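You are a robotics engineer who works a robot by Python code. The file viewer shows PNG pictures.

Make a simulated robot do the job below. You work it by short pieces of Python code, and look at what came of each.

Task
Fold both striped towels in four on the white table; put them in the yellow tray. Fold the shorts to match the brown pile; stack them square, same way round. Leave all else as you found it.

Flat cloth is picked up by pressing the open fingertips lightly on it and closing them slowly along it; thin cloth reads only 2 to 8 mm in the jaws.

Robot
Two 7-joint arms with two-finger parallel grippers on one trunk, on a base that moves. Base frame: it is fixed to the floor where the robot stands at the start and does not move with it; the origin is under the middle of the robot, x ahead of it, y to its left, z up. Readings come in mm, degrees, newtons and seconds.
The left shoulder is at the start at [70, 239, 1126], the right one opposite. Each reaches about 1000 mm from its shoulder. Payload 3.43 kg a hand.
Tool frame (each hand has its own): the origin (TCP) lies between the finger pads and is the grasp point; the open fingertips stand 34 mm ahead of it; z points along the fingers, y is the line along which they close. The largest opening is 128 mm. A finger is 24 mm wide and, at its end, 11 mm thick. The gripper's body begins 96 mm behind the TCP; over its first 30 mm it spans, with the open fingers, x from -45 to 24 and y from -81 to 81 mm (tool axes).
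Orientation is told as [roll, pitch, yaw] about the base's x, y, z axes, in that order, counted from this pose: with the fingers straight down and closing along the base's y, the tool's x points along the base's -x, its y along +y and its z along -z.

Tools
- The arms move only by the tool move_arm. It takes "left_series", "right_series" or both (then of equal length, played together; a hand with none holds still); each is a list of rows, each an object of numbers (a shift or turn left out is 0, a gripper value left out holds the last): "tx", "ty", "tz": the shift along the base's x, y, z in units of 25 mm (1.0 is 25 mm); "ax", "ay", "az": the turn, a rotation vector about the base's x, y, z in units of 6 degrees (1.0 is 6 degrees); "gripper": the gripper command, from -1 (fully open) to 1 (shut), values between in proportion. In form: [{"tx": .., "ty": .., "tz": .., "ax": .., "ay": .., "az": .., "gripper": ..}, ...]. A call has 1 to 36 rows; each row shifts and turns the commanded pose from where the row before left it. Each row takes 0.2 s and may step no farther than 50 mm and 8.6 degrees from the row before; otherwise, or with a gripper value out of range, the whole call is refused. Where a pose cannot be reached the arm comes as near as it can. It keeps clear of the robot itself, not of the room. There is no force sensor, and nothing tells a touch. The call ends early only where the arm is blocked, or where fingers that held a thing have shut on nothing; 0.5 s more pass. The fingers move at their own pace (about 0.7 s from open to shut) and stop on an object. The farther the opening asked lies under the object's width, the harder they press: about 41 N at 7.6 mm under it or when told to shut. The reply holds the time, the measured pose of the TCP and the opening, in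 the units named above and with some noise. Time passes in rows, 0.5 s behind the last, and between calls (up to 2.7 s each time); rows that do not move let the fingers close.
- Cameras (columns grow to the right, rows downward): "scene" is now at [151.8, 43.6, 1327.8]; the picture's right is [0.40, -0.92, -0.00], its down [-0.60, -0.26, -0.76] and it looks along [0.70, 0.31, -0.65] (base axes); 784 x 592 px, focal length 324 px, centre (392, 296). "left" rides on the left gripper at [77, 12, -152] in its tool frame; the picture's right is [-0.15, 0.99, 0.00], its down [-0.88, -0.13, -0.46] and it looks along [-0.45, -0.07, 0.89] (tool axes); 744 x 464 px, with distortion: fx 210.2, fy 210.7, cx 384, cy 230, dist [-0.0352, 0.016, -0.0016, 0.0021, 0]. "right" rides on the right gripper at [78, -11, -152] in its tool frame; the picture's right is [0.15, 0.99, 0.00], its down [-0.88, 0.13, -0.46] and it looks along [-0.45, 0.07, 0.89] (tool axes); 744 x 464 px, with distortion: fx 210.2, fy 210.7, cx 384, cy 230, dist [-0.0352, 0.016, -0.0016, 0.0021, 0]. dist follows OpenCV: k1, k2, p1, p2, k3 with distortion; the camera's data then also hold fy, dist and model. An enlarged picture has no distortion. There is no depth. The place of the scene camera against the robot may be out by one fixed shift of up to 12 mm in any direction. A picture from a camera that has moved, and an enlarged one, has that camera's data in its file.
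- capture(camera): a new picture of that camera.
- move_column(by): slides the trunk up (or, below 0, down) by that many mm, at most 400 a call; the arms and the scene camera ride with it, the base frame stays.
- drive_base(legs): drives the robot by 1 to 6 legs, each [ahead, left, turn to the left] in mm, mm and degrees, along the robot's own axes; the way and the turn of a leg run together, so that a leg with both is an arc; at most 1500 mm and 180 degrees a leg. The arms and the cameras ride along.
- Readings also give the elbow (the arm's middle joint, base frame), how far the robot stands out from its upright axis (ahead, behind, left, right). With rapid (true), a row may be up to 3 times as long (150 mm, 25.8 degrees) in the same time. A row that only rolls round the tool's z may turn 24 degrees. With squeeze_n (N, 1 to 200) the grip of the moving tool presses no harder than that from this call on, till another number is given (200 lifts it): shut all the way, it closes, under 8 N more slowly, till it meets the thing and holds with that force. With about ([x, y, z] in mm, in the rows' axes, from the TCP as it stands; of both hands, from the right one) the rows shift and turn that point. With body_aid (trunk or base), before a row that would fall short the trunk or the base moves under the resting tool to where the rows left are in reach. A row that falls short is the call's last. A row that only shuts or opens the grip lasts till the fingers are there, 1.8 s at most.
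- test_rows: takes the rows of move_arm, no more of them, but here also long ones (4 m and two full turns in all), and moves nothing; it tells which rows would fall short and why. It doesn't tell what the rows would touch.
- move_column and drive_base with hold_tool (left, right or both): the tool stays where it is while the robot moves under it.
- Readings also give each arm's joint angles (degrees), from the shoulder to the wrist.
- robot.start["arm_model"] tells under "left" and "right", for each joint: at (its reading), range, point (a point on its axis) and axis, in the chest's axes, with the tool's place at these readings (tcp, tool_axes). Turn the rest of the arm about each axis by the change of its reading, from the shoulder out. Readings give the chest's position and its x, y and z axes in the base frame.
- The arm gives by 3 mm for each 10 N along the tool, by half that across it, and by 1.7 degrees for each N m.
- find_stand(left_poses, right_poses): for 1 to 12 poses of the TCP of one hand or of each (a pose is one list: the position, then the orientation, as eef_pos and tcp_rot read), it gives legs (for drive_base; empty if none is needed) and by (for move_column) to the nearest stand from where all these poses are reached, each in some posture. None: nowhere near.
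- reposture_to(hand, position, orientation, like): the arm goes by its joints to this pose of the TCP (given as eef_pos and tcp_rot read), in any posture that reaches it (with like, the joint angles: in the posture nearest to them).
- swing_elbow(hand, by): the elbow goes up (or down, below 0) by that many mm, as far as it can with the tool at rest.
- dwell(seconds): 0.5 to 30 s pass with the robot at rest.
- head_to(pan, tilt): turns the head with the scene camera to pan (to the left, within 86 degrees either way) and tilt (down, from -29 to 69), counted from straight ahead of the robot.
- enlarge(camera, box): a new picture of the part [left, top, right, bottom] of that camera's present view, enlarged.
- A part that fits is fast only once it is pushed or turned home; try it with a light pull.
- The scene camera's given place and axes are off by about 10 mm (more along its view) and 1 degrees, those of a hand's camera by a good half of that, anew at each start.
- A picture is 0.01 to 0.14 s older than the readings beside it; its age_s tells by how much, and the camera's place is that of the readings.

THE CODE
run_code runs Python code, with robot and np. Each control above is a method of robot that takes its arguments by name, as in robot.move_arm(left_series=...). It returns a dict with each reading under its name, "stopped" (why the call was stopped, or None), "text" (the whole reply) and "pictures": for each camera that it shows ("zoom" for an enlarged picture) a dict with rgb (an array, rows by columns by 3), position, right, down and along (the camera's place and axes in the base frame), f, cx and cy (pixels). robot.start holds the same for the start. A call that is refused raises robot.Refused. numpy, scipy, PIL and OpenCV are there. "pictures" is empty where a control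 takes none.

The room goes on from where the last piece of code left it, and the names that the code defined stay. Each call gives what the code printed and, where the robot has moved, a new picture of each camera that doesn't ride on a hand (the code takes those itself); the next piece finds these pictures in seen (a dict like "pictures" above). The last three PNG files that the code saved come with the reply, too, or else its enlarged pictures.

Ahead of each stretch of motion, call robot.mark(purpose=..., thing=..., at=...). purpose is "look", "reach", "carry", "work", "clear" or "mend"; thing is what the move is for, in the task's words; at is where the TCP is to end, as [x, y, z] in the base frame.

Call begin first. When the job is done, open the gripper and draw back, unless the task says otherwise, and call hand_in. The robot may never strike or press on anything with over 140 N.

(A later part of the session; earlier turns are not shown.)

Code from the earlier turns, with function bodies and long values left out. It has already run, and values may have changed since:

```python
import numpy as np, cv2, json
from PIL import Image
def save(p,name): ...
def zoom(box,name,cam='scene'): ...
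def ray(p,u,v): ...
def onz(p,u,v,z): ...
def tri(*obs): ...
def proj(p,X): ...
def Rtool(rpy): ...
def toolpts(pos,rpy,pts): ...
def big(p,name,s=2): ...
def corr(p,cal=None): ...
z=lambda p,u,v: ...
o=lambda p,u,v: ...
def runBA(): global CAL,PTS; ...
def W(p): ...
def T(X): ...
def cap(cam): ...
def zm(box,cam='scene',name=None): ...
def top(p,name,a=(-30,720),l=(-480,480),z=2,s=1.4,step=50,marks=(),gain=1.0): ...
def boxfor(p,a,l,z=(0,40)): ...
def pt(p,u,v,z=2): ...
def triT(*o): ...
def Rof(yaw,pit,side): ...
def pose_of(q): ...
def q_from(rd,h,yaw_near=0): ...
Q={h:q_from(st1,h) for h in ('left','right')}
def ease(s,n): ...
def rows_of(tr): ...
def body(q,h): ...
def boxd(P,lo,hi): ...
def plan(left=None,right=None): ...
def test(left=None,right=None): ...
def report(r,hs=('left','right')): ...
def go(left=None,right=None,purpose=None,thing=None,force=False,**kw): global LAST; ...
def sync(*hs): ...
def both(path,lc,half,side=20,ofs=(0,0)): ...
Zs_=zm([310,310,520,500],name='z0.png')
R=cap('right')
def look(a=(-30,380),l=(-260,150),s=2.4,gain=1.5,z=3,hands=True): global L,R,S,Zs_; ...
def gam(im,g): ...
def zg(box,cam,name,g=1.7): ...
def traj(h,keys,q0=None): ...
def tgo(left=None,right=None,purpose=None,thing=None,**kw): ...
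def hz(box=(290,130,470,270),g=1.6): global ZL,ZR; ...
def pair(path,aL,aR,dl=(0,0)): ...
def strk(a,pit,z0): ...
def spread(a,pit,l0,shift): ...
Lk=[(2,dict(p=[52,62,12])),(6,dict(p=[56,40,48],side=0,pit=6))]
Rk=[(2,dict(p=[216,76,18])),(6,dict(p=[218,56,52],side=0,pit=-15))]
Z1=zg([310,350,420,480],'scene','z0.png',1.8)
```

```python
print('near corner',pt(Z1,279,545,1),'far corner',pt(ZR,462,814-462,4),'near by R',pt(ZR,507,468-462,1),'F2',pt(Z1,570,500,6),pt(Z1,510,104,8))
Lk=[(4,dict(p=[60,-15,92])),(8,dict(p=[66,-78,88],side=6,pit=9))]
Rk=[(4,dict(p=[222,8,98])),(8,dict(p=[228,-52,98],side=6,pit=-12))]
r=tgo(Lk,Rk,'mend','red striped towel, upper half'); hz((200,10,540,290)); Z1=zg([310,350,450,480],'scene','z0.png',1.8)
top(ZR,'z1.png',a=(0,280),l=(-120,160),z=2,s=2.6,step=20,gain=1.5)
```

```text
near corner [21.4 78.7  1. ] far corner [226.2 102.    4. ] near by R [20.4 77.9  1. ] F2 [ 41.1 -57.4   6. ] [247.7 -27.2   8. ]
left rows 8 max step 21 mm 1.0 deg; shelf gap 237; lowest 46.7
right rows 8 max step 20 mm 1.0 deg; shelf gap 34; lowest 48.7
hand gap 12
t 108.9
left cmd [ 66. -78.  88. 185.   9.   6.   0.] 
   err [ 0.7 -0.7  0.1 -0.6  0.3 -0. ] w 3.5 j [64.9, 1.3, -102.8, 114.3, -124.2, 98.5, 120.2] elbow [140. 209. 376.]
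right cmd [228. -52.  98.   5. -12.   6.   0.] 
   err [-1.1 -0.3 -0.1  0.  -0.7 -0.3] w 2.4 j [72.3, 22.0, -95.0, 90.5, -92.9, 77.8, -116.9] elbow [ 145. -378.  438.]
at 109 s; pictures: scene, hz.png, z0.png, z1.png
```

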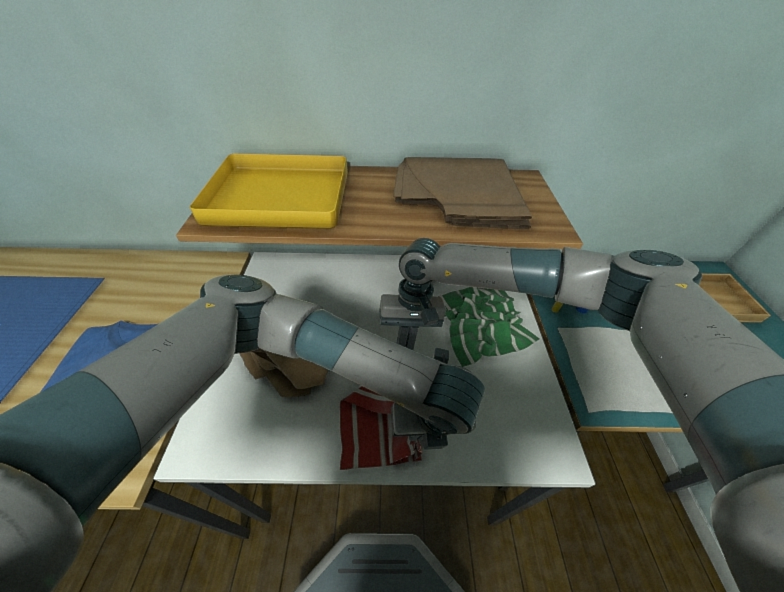

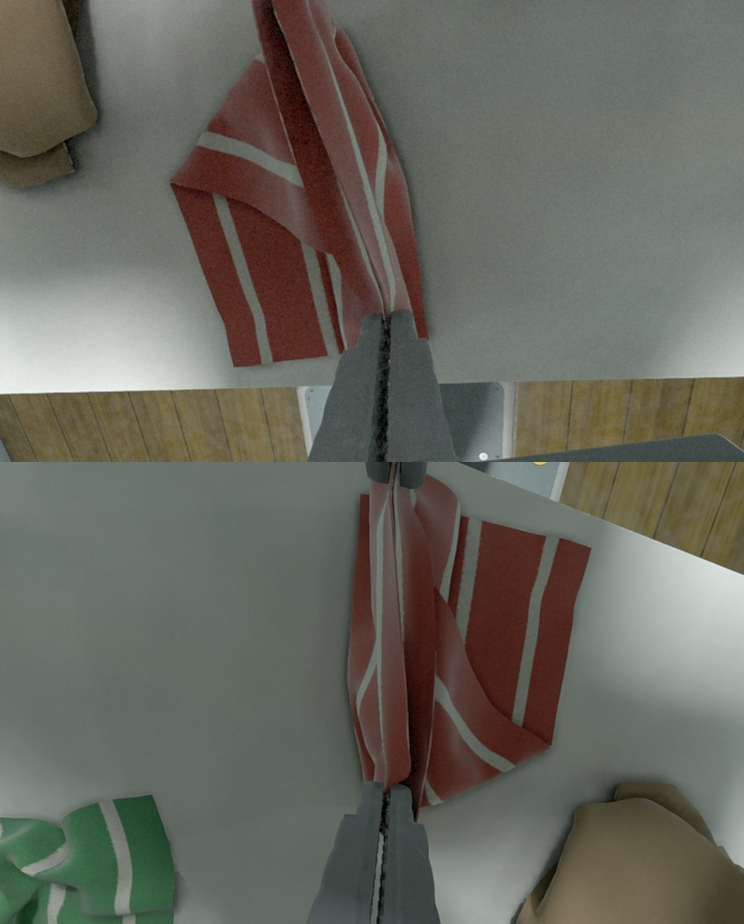

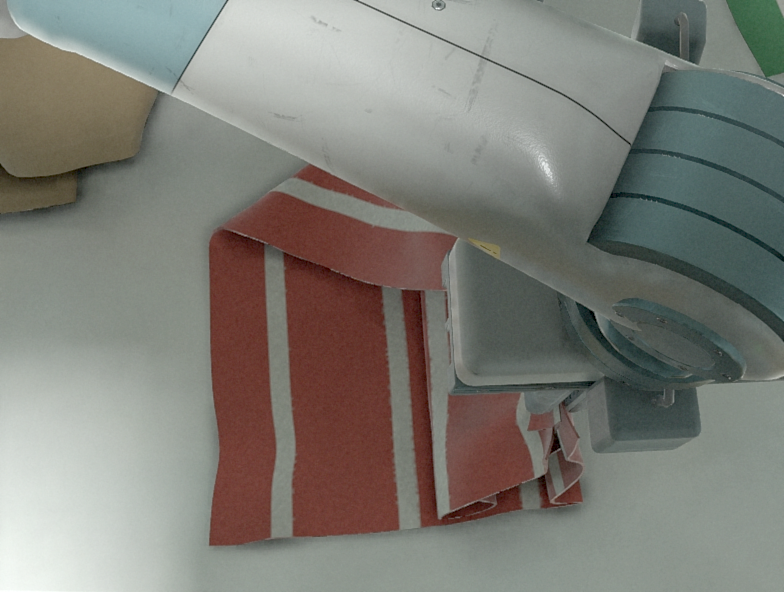

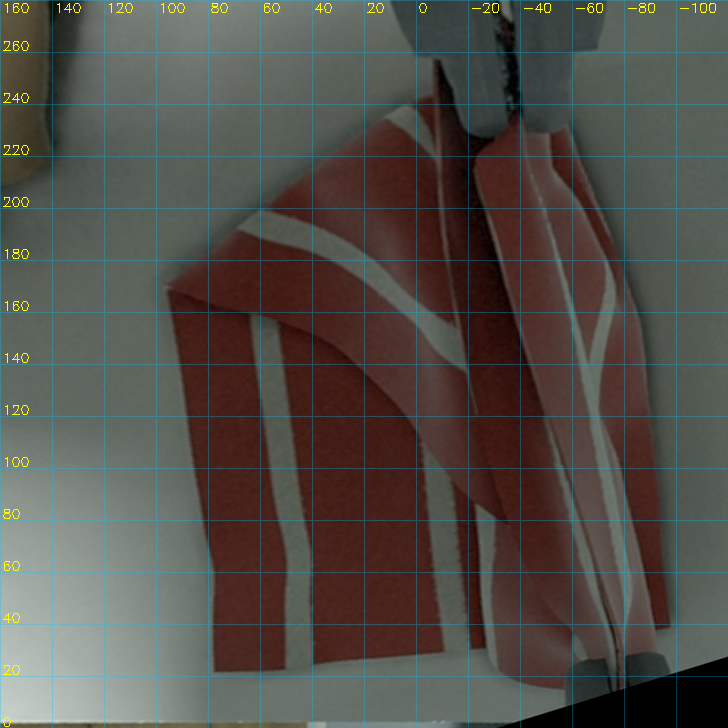

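```python
Lk=[(5,dict(p=[70,-135,30])),(6,dict()),(8,dict(d=[0,-4,8],w=40)),(13,dict(p=[55,-60,95],w=32)),(21,dict(p=[45,55,45],yaw=95,pit=0,side=0,w=31))]
Rk=[(5,dict(p=[228,-118,34])),(6,dict()),(8,dict(d=[0,-4,8],w=40)),(13,dict(p=[215,-170,120])),(21,dict(p=[150,-290,170],yaw=-90,pit=0,side=15,w=50))]
r=tgo(Lk,Rk,'mend','red striped towel'); look(a=(-30,330),l=(-250,150),s=2.4)
```

```text
left rows 21 max step 28 mm 10.2 deg; shelf gap 237; lowest 27.0
right rows 21 max step 31 mm 10.6 deg; shelf gap 36; lowest 30.3
hand gap 5
 every row is in reach
Traceback (most recent call last):
  File "code49", line 4, in <module>
    r=tgo(Lk,Rk,'mend','red striped towel'); look(a=(-30,330),l=(-250,150),s=2.4)
  File "code36", line 26, in tgo
    if 'every row is in reach' not in t_ or not ok: print(buf.getvalue(),t_); raise Exception('not run')
                                                                              ^^^^^^^^^^^^^^^^^^^^^^^^^^
Exception: not run
at 109 s; pictures: scene
```

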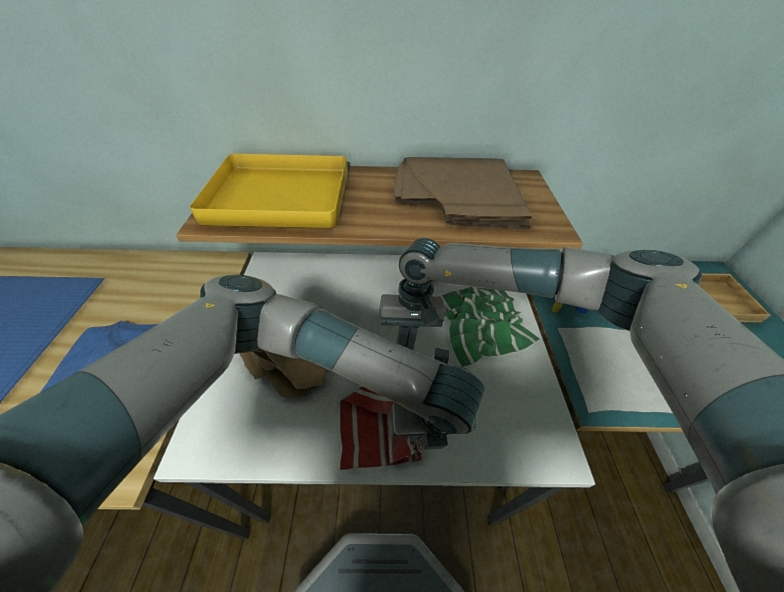

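```python
Lk=[(5,dict(p=[68,-135,30],pit=16)),(6,dict()),(8,dict(d=[0,-4,8],w=40)),(13,dict(p=[45,-70,95],yaw=155,pit=10,side=0,w=32))]
Rk=[(5,dict(p=[228,-118,34],pit=-14)),(6,dict()),(8,dict(d=[0,-4,8],w=40)),(13,dict(p=[225,-200,120],yaw=-25,pit=-8,side=8))]
r=tgo(Lk,Rk,'mend','red striped towel'); look(a=(-30,330),l=(-250,150),s=2.4)
top(R,'z1.png',a=(-30,330),l=(-250,150),z=3,s=2.4,gain=1.5)
```

```text
left rows 13 max step 30 mm 6.7 deg; shelf gap 237; lowest 25.7
right rows 13 max step 33 mm 6.6 deg; shelf gap 26; lowest 29.9
hand gap 14
t 113.2
left cmd [ 45. -70.  95. 155.  10.  -0.  32.] 
   err [ 0.6 -0.2  0.4 -0.3  0.  -0.4] w 33.2 j [70.4, 3.4, -109.2, 122.7, -126.2, 89.9, 99.0] elbow [156. 226. 410.]
right cmd [ 225. -200.  120.  -25.   -8.    8.   40.] 
   err [-0.8  0.8 -0.1 -0.  -0.4  0.2] w 40.2 j [72.4, 42.3, -92.7, 102.6, -94.7, 75.8, -95.3] elbow [  78. -512.  460.]
at 113 s; pictures: scene, z0.png, h.png, z1.png
```

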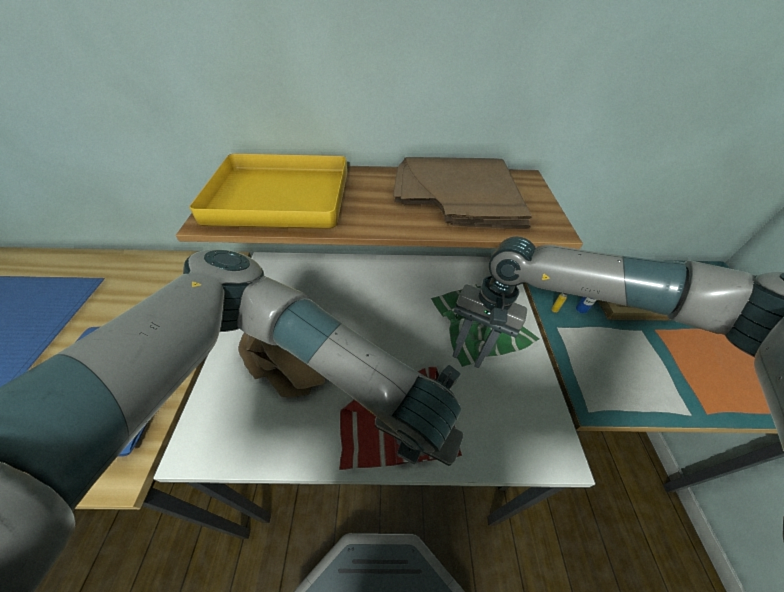

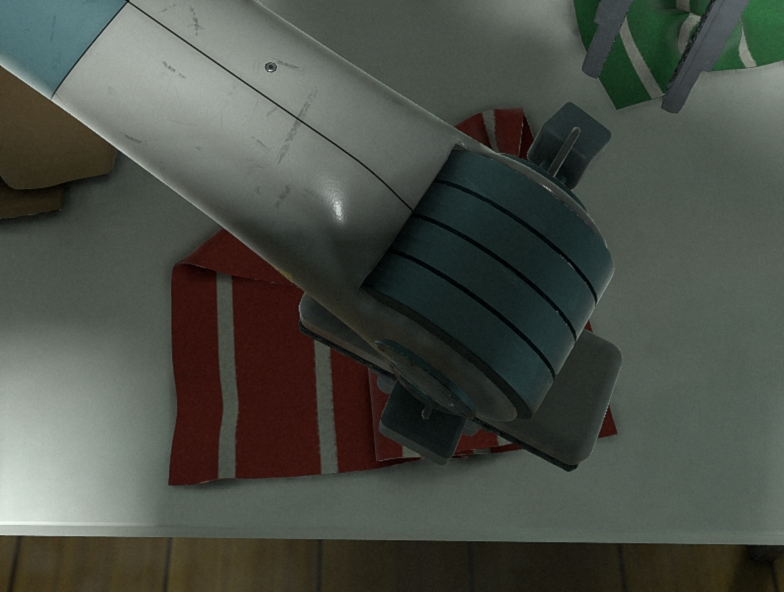

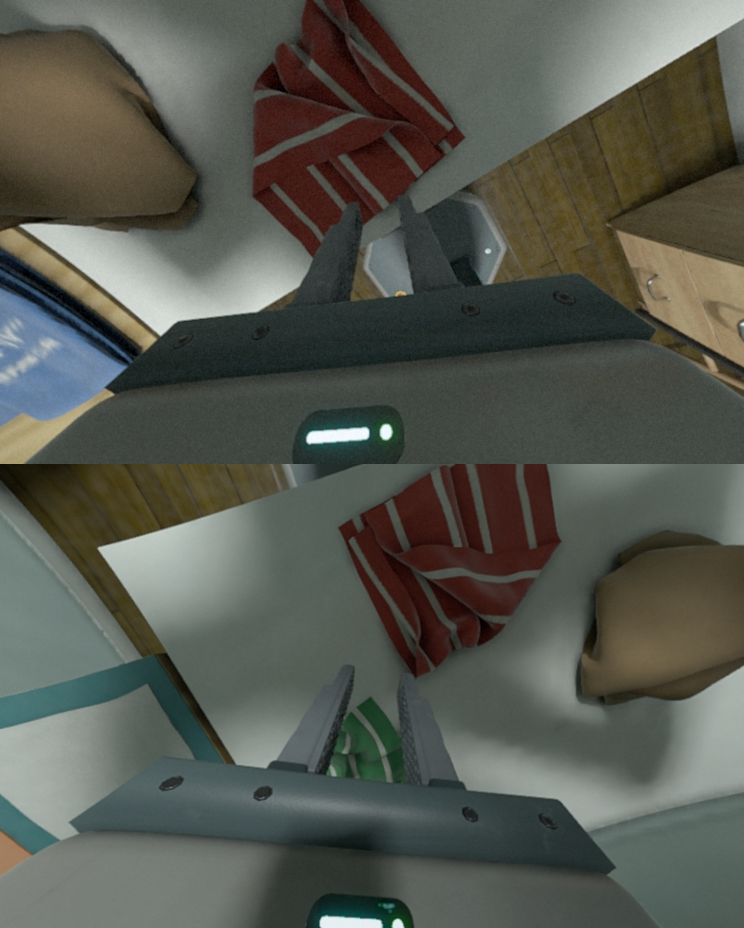

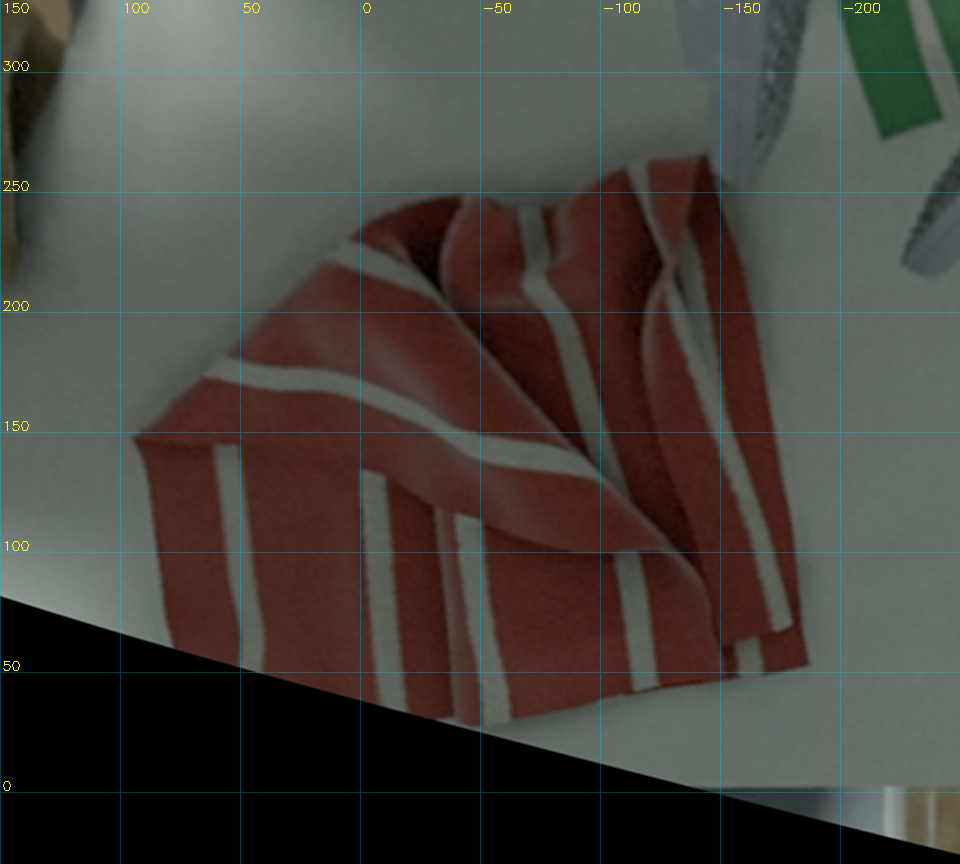

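```python
Z1=zg([390,80,490,190],'left','z0.png',2.0); Z2=zg([320,30,440,120],'right','z1.png',2.0)
top(Z1,'z2.png',a=(25,135),l=(-215,-95),z=2,s=7,step=10,gain=2)
```

```text
at 113 s; pictures: z0.png, z1.png, z2.png
```

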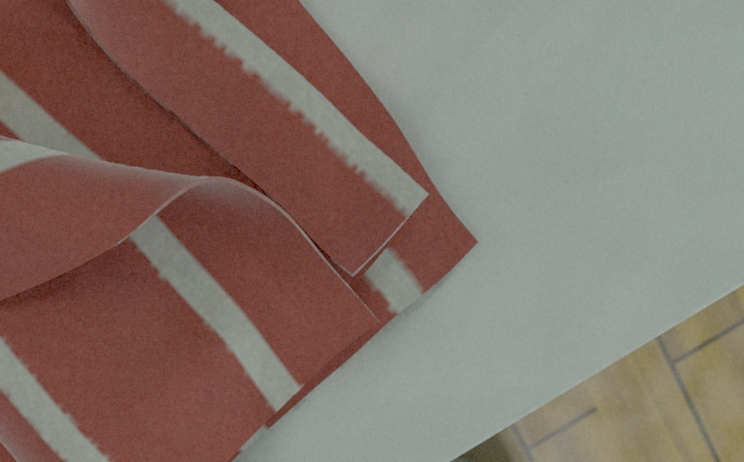

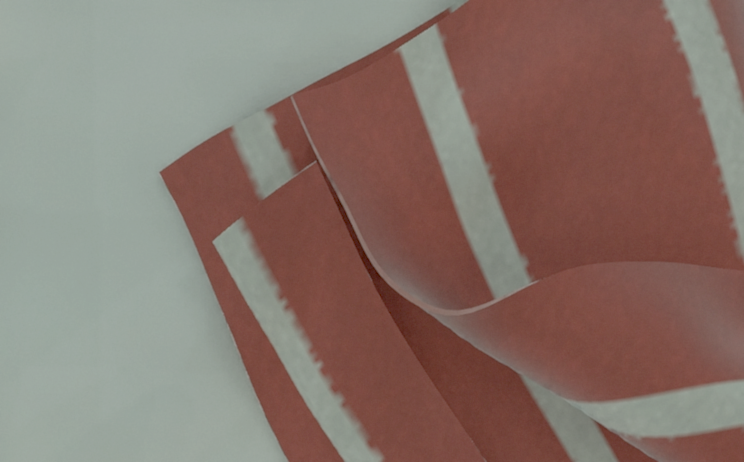

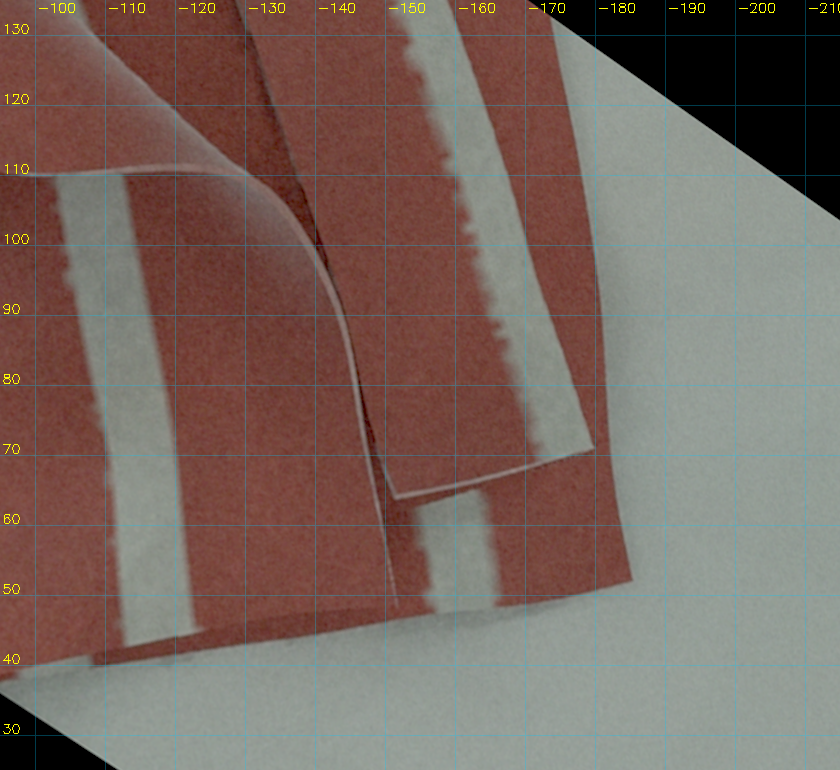

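```python
cU=pt(Zs_,169,485,1); print(cU, pt(Z1,477,242,1), pt(Z2,161,172,1))
Lk=[(3,dict(p=[42,-20,85])),(11,dict(p=[cU[0]+22,cU[1]-16,30],yaw=93,pit=0,side=0,w=29)),(14,dict(z=3)),(16,dict(z=-1.6))]
Rk=[(3,dict(p=[190,-200,110])),(11,dict(p=[62,-174,32],yaw=-81,pit=3.7,side=0,w=28)),(14,dict(p=[58,-173,4])),(16,dict(z=-0.9))]
r=tgo([k for k in Lk if k[0]<=11],[k for k in Rk if k[0]<=11],'reach','red striped towel corners')
hz((300,130,460,260)); top(ZR,'z2.png',a=(10,130),l=(-215,-95),z=2,s=7,step=10,gain=2,marks=[(58,-173)])
```

```text
[21.1 78.6  1. ] [  52.1 -185.4    1. ] [  52.  -187.2    1. ]
left rows 11 max step 18 mm 6.7 deg; shelf gap 266; lowest 30.0
right rows 11 max step 24 mm 6.1 deg; shelf gap 59; lowest 30.3
hand gap 15
t 116.0
left cmd [43.1 62.6 30.  93.   0.   0.  29. ] 
   err [ 0.3 -0.   0.5 -0.4  0.  -0.3] w 30.4 j [78.9, 17.6, -128.1, 124.7, -125.7, 64.2, 31.7] elbow [159. 336. 464.]
right cmd [  62.  -174.    32.   -81.     3.7    0.    28. ] 
   err [-0.8  2.   1.1 -0.  -0.   0.4] w 28.3 j [54.3, 41.4, -98.2, 129.8, -135.2, 84.0, -5.9] elbow [  31. -506.  360.]
at 116 s; pictures: scene, hz.png, z2.png
```

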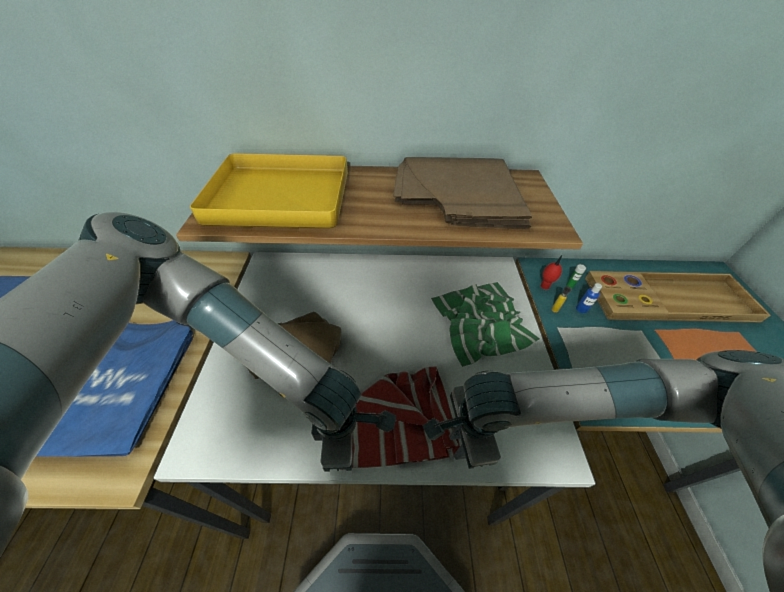

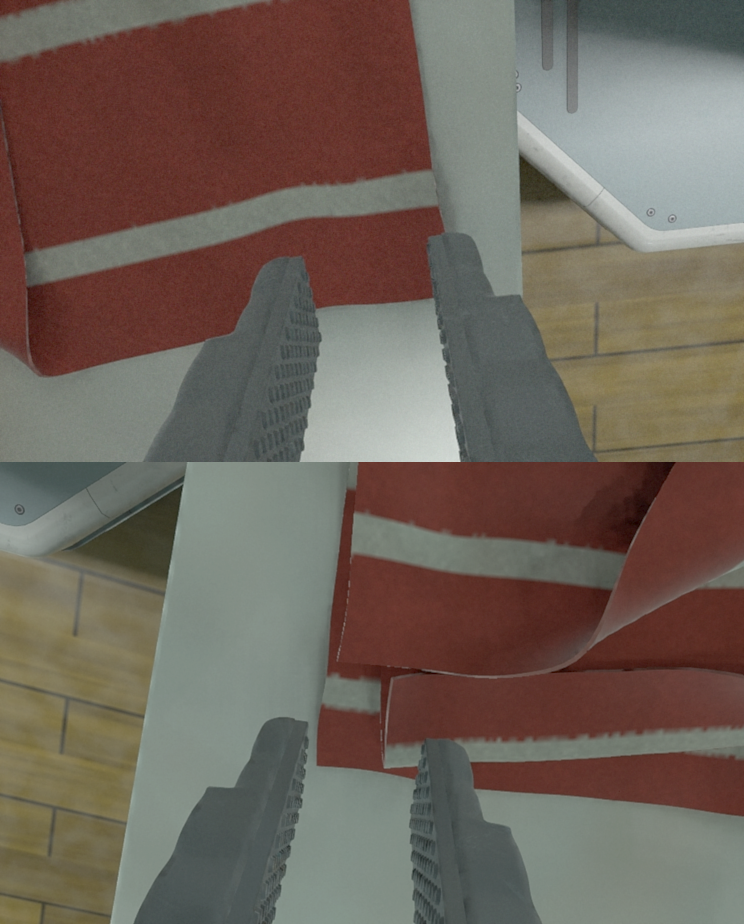

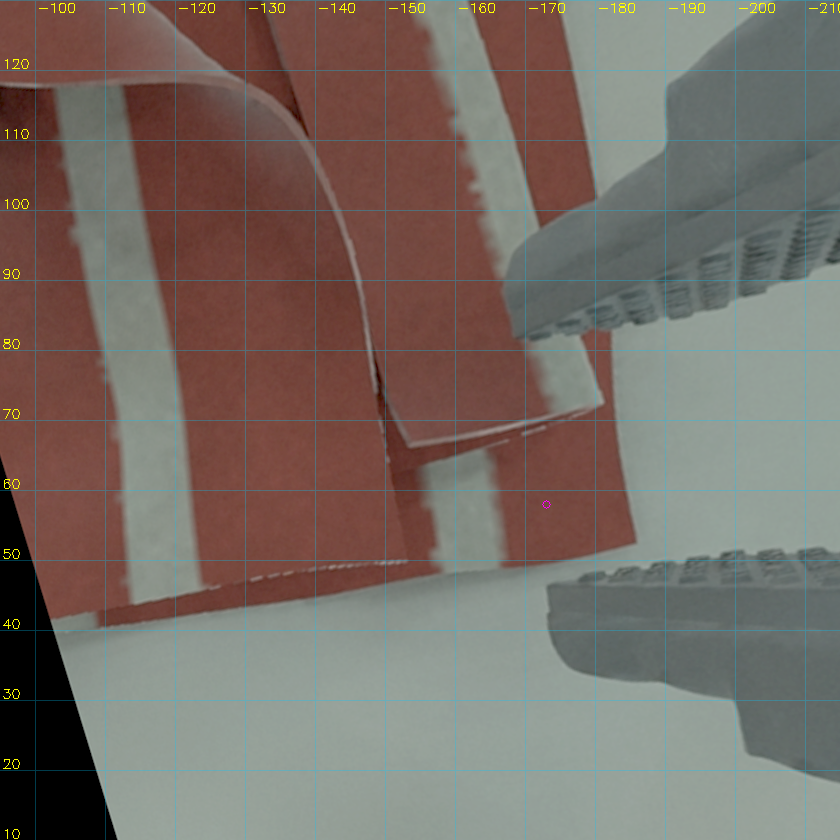

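```python
Lk=[(3,dict(z=3)),(5,dict(z=-1.8)),(6,dict()),(10,dict(w=14)),(11,dict(w=0)),(13,dict())]
Rk=[(3,dict(p=[59.5,-175,4])),(5,dict(z=-1.5)),(6,dict()),(10,dict(d=[6.9,1.1,0],w=14)),(11,dict(d=[5.5,0.9,0],w=0)),(13,dict())]
r=tgo(Lk,Rk,'reach','red striped towel corners')
r=tgo([(2,dict(d=[0,0,10])),(6,dict(p=[45,62,50],side=-10))],[(2,dict(d=[-3,0,10])),(6,dict(p=[55,-175,50],side=10,pit=0))],'carry','red striped towel')
hz((260,90,500,280)); Z1=zg([320,360,490,485],'scene','z0.png',1.8)
```

```text
left rows 13 max step 12 mm 0.0 deg; shelf gap 267; lowest -1.8
right rows 13 max step 12 mm 0.0 deg; shelf gap 255; lowest -3.2
hand gap 13
t 119.0
left cmd [43.1 62.6 -1.8 93.   0.   0.   0. ] 
   err [ 0.1 -0.1  3.1 -0.5  0.1 -0.2] w 0.0 j [73.3, 18.9, -126.1, 120.8, -128.3, 65.7, 28.2] elbow [146. 345. 428.]
right cmd [  71.9 -173.    -1.5  -81.     3.7    0.     0. ] 
   err [-1.5  2.7  4.  -0.   0.1  0.5] w 6.6 j [52.3, 40.4, -98.9, 124.4, -137.1, 80.3, -8.2] elbow [  27. -501.  350.]
left rows 6 max step 13 mm 2.3 deg; shelf gap 261; lowest -1.8
right rows 6 max step 14 mm 2.4 deg; shelf gap 248; lowest -2.3
hand gap 13
STOPPED stopped in row 6 (right hand): the held thing left the tool; the commanded pose is now the measured one
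t: 120.7
left_eef_pos: [507.2, 327.9, 841.0]
left_tcp_rot: [0.5, 10.0, 105.1]
left_width: 0.0
left_joint angles: [76.7, 27.2, -124.1, 128.5, -131.2, 59.2, 26.7]
left_elbow: [520.0, 674.0, 1217.0]
right_eef_pos: [570.0, 88.6, 841.9]
right_tcp_rot: [1.5, 10.0, -68.6]
right_width: 0.0
right_joint angles: [54.7, 48.6, -96.0, 130.6, -128.8, 71.7, -12.5]
right_elbow: [601.0, -282.0, 1145.0]
left joints allow a turn about the tool's z of: [220.0, -200.0]
right joints allow a turn about the tool's z of: [230.0, -190.0]
trunk travel left (down, up): [-805.0, 135.0]
robot x, y, heading: [171.7, 171.3, 12.8]
stands out: [540.0, 300.0, 490.0, 610.0]
chest position: [176.8, 175.0, 1325.0]
chest axes: [[0.976, 0.2179, -0.0034], [-0.2179, 0.976, 0.0005], [0.0034, 0.0002, 1.0]]
head pan, tilt: [-0.1, 47.9]
stopped in row 6 (right hand): the held thing left the tool; the commanded pose is now the measured one
t 120.7
left cmd [ 45.  62.  50.  93.   0. -10.   0.] 
   err [ 0.5  0.3 -3.  -0.5 -0.1 -0. ] w 0.0 j [76.7, 27.2, -124.1, 128.5, -131.2, 59.2, 26.7] elbow [133. 403. 456.]
right cmd [  55. -175.   50.  -81.    0.   10.    0.] 
   err [-0.1  2.  -2.1 -0.3 -0.   0.1] w 0.0 j [54.7, 48.6, -96.0, 130.6, -128.8, 71.7, -12.5] elbow [   5. -547.  384.]
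at 121 s; pictures: scene, hz.png, z0.png
```

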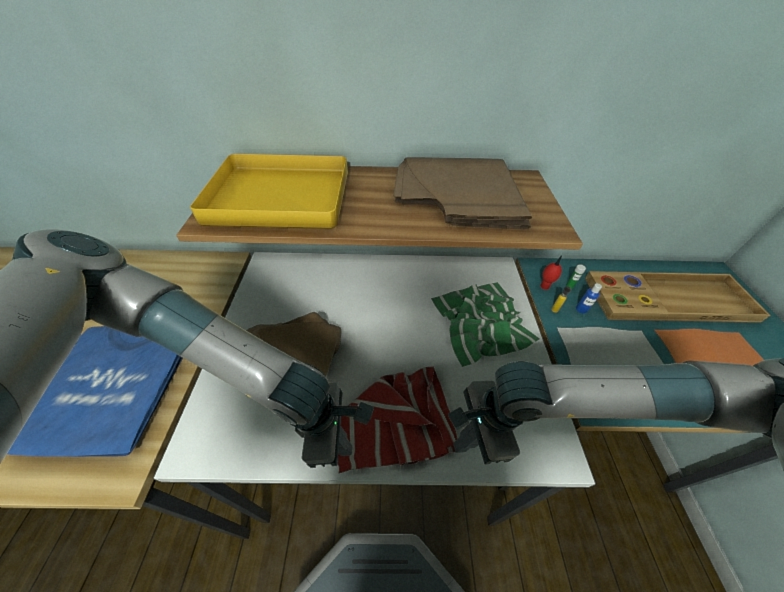

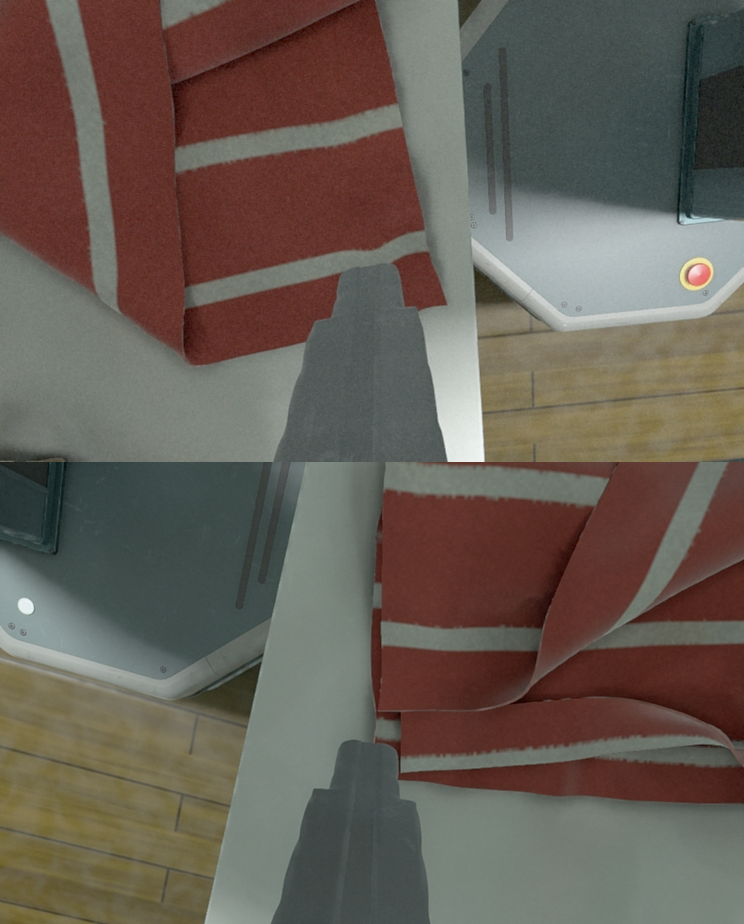

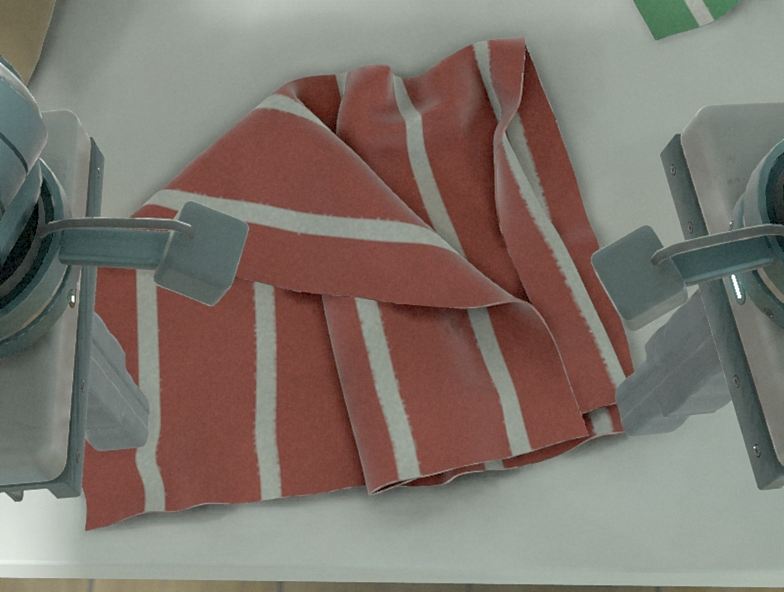

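```python
sync(); print(Q)
Z1=zg([425,425,475,470],'scene','z0.png',1.8); top(Z1,'z1.png',a=(25,125),l=(-215,-105),z=2,s=7,step=10,gain=2)
Z2=zg([325,435,385,480],'scene',"z0.png",1.8); top(Z2,'z2.png',a=(-5,95),l=(0,120),z=1,s=7,step=10,gain=2)
ZR=zm([310,150,440,250],'right'); top(ZR,'z0.png',a=(25,125),l=(-215,-105),z=2,s=7,step=10,gain=2)
```

```text
{'left': array([ 4.55359192e+01,  6.23150439e+01,  4.70178113e+01,  9.25099045e+01,
       -5.65114772e-02, -1.00122057e+01,  0.00000000e+00]), 'right': array([ 5.48577006e+01, -1.73032773e+02,  4.79280103e+01, -8.12775914e+01,
       -4.90807301e-02,  1.01106230e+01,  0.00000000e+00])}
at 121 s; pictures: z1.png, z2.png, z0.png
```

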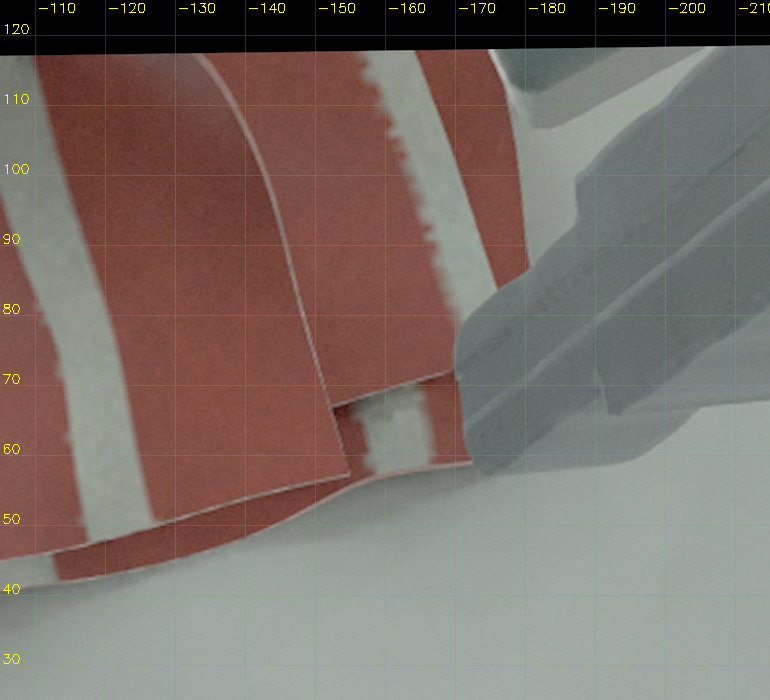

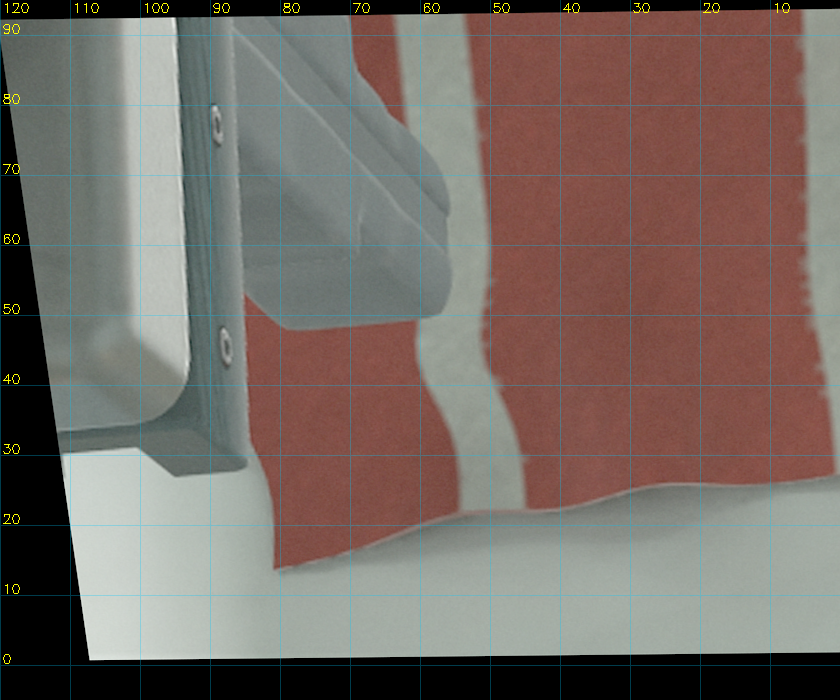

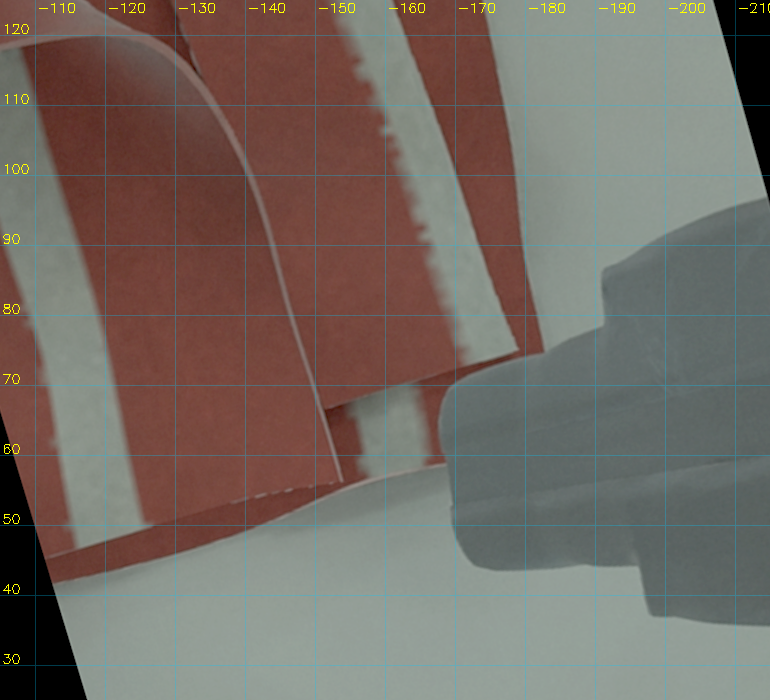

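```python
Rk=[(3,dict(p=[66,-175,20],yaw=-87,pit=8,side=0)),(5,dict(z=3)),(7,dict(z=-0.6)),(8,dict()),(17,dict(p=[96,-173.5,0.2],w=60,pit=3)),(18,dict()),(21,dict(p=[92,-174,34],pit=0,w=50))]
Lk=[(5,dict(p=[49,66,22],yaw=93,pit=0,side=0,w=42)),(8,dict(z=3)),(10,dict(z=-2)),(12,dict()),(18,dict(d=[-6,0,0],w=14)),(19,dict(w=0)),(21,dict())]
r=tgo(Lk,Rk,'mend','red striped towel corners')
hz((300,130,460,260)); top(ZR,'z2.png',a=(25,165),l=(-215,-105),z=2,s=6,step=10,gain=2)
```

```text
left rows 21 max step 7 mm 2.9 deg; shelf gap 261; lowest -2.0
right rows 21 max step 18 mm 6.4 deg; shelf gap 218; lowest -2.9
hand gap 17
t 126.3
left cmd [43. 66. -2. 93.  0.  0.  0.] 
   err [ 0.5 -0.5  3.3 -0.1  0.2 -0.1] w 2.4 j [73.6, 19.1, -126.4, 121.3, -128.4, 65.8, 28.9] elbow [146. 346. 430.]
right cmd [  92. -174.   34.  -87.    0.    0.   50.] 
   err [ 0.3 -0.3 -0.6  0.2 -0.   0. ] w 49.3 j [56.4, 40.7, -95.5, 123.2, -126.8, 82.2, -6.6] elbow [  42. -503.  370.]
at 126 s; pictures: scene, hz.png, z2.png
```

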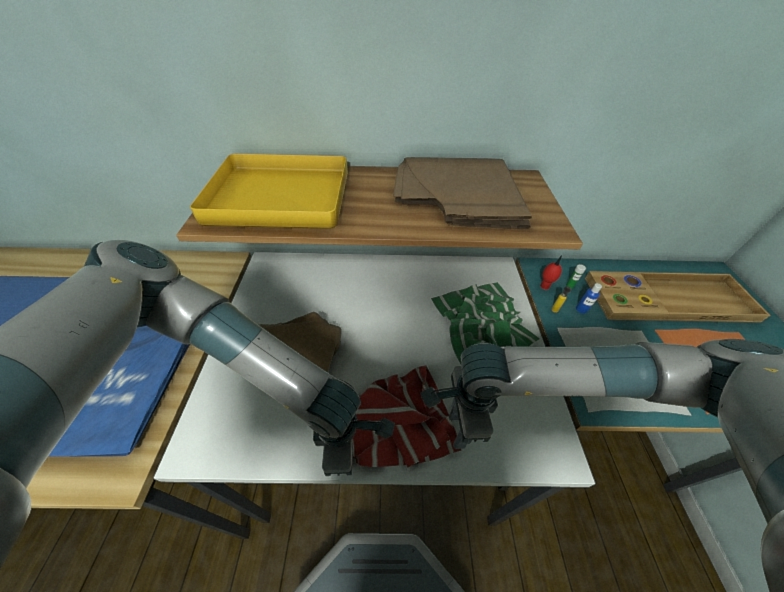

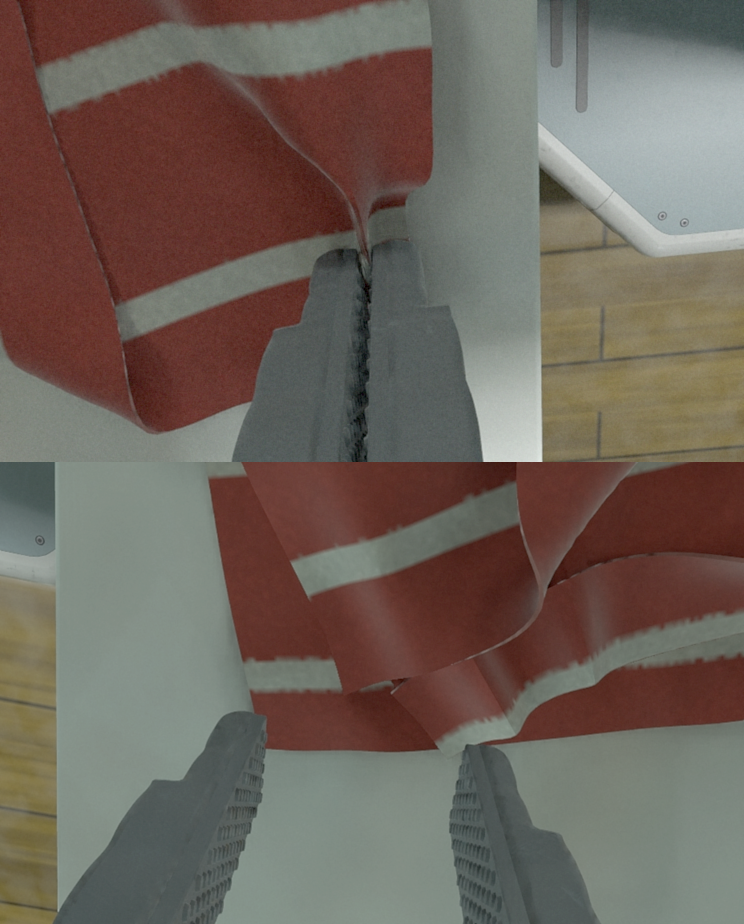

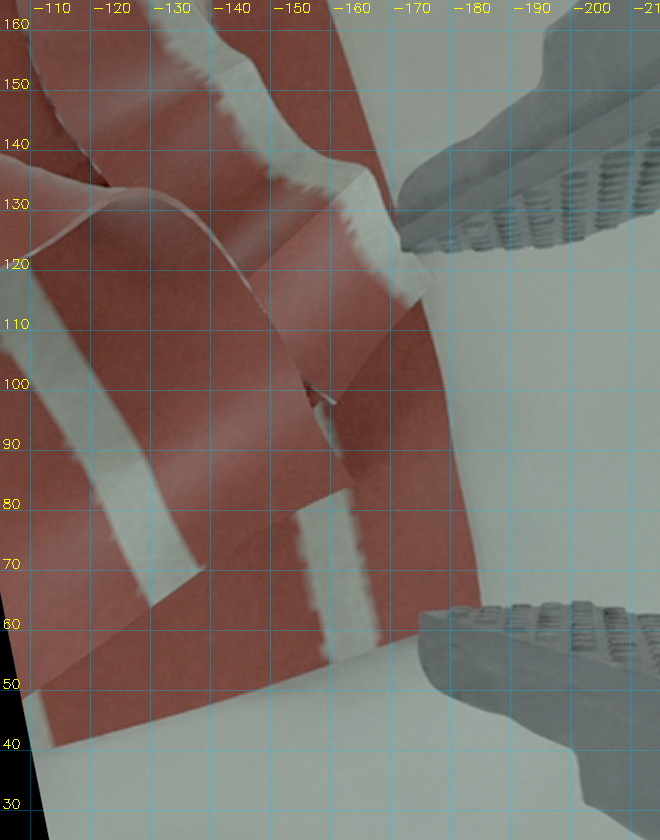

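```python
Rk=[(3,dict(p=[88,-176.5,12],yaw=-79,pit=3.5,w=32)),(5,dict(z=2)),(6,dict(z=-1.6)),(7,dict()),(12,dict(d=[7,1.3,0],w=14)),(13,dict(d=[4,0.8,0],w=0)),(15,dict())]
r=tgo(None,Rk,'reach','red striped towel corners')
hz((300,130,460,260))
```

```text
right rows 15 max step 9 mm 4.1 deg; shelf gap 218; lowest -3.4
hand gap 19
t 129.8
right cmd [  99.  -174.4   -1.6  -79.     3.5    0.     0. ] 
   err [-0.8  0.4  3.9 -0.  -0.1  0.4] w 4.9 j [54.5, 40.3, -98.3, 120.7, -133.5, 78.2, -13.6] elbow [  36. -500.  358.]
at 130 s; pictures: scene, hz.png
```

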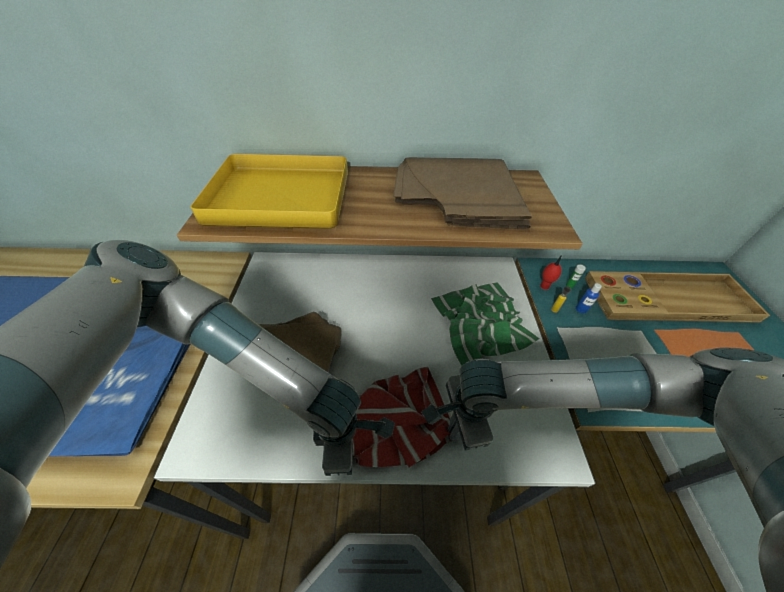

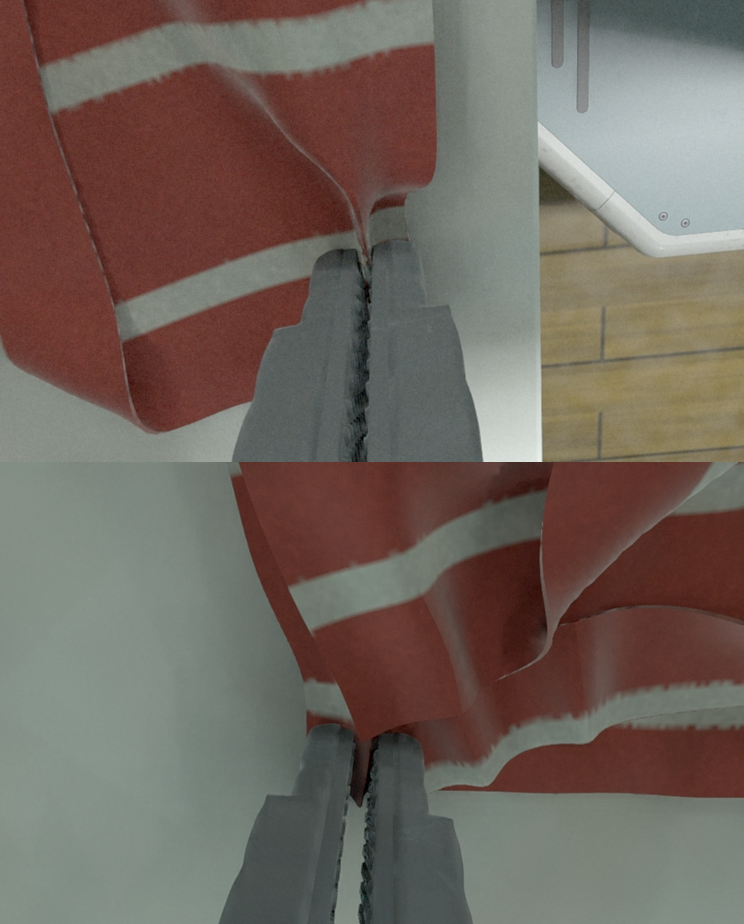

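```python
Lk=[(2,dict(d=[1,0,12])),(10,dict(p=[85,70,150],yaw=90,pit=0,side=-15))]
Rk=[(2,dict(d=[-1,0,12])),(10,dict(p=[90,-180,150],yaw=-90,pit=0,side=15))]
r=tgo(Lk,Rk,'carry','red striped towel')
R=cap('right'); L=cap('left'); Image.fromarray(gam(np.vstack([L['rgb'],R['rgb']]),1.3)).save('h.png'); Z1=zg([300,340,510,490],'scene','z0.png',1.6)
```

```text
left rows 10 max step 27 mm 1.8 deg; shelf gap 218; lowest -2.0
right rows 10 max step 25 mm 2.3 deg; shelf gap 211; lowest -2.4
hand gap 22
t 132.5
left cmd [ 85.  70. 150.  90.   0. -15.   0.] 
   err [ 0.8 -0.4  0.7  0.  -0.1 -0. ] w 2.4 j [90.7, 33.6, -121.2, 133.6, -116.5, 53.4, 16.5] elbow [127. 446. 552.]
right cmd [  90. -180.  150.  -90.    0.   15.    0.] 
   err [ 1.  -0.3 -0.7  0.1  0.2 -0.3] w 2.1 j [63.0, 54.0, -87.0, 134.9, -112.5, 73.2, -9.5] elbow [   5. -575.  440.]
at 133 s; pictures: scene, h.png, z0.png
```

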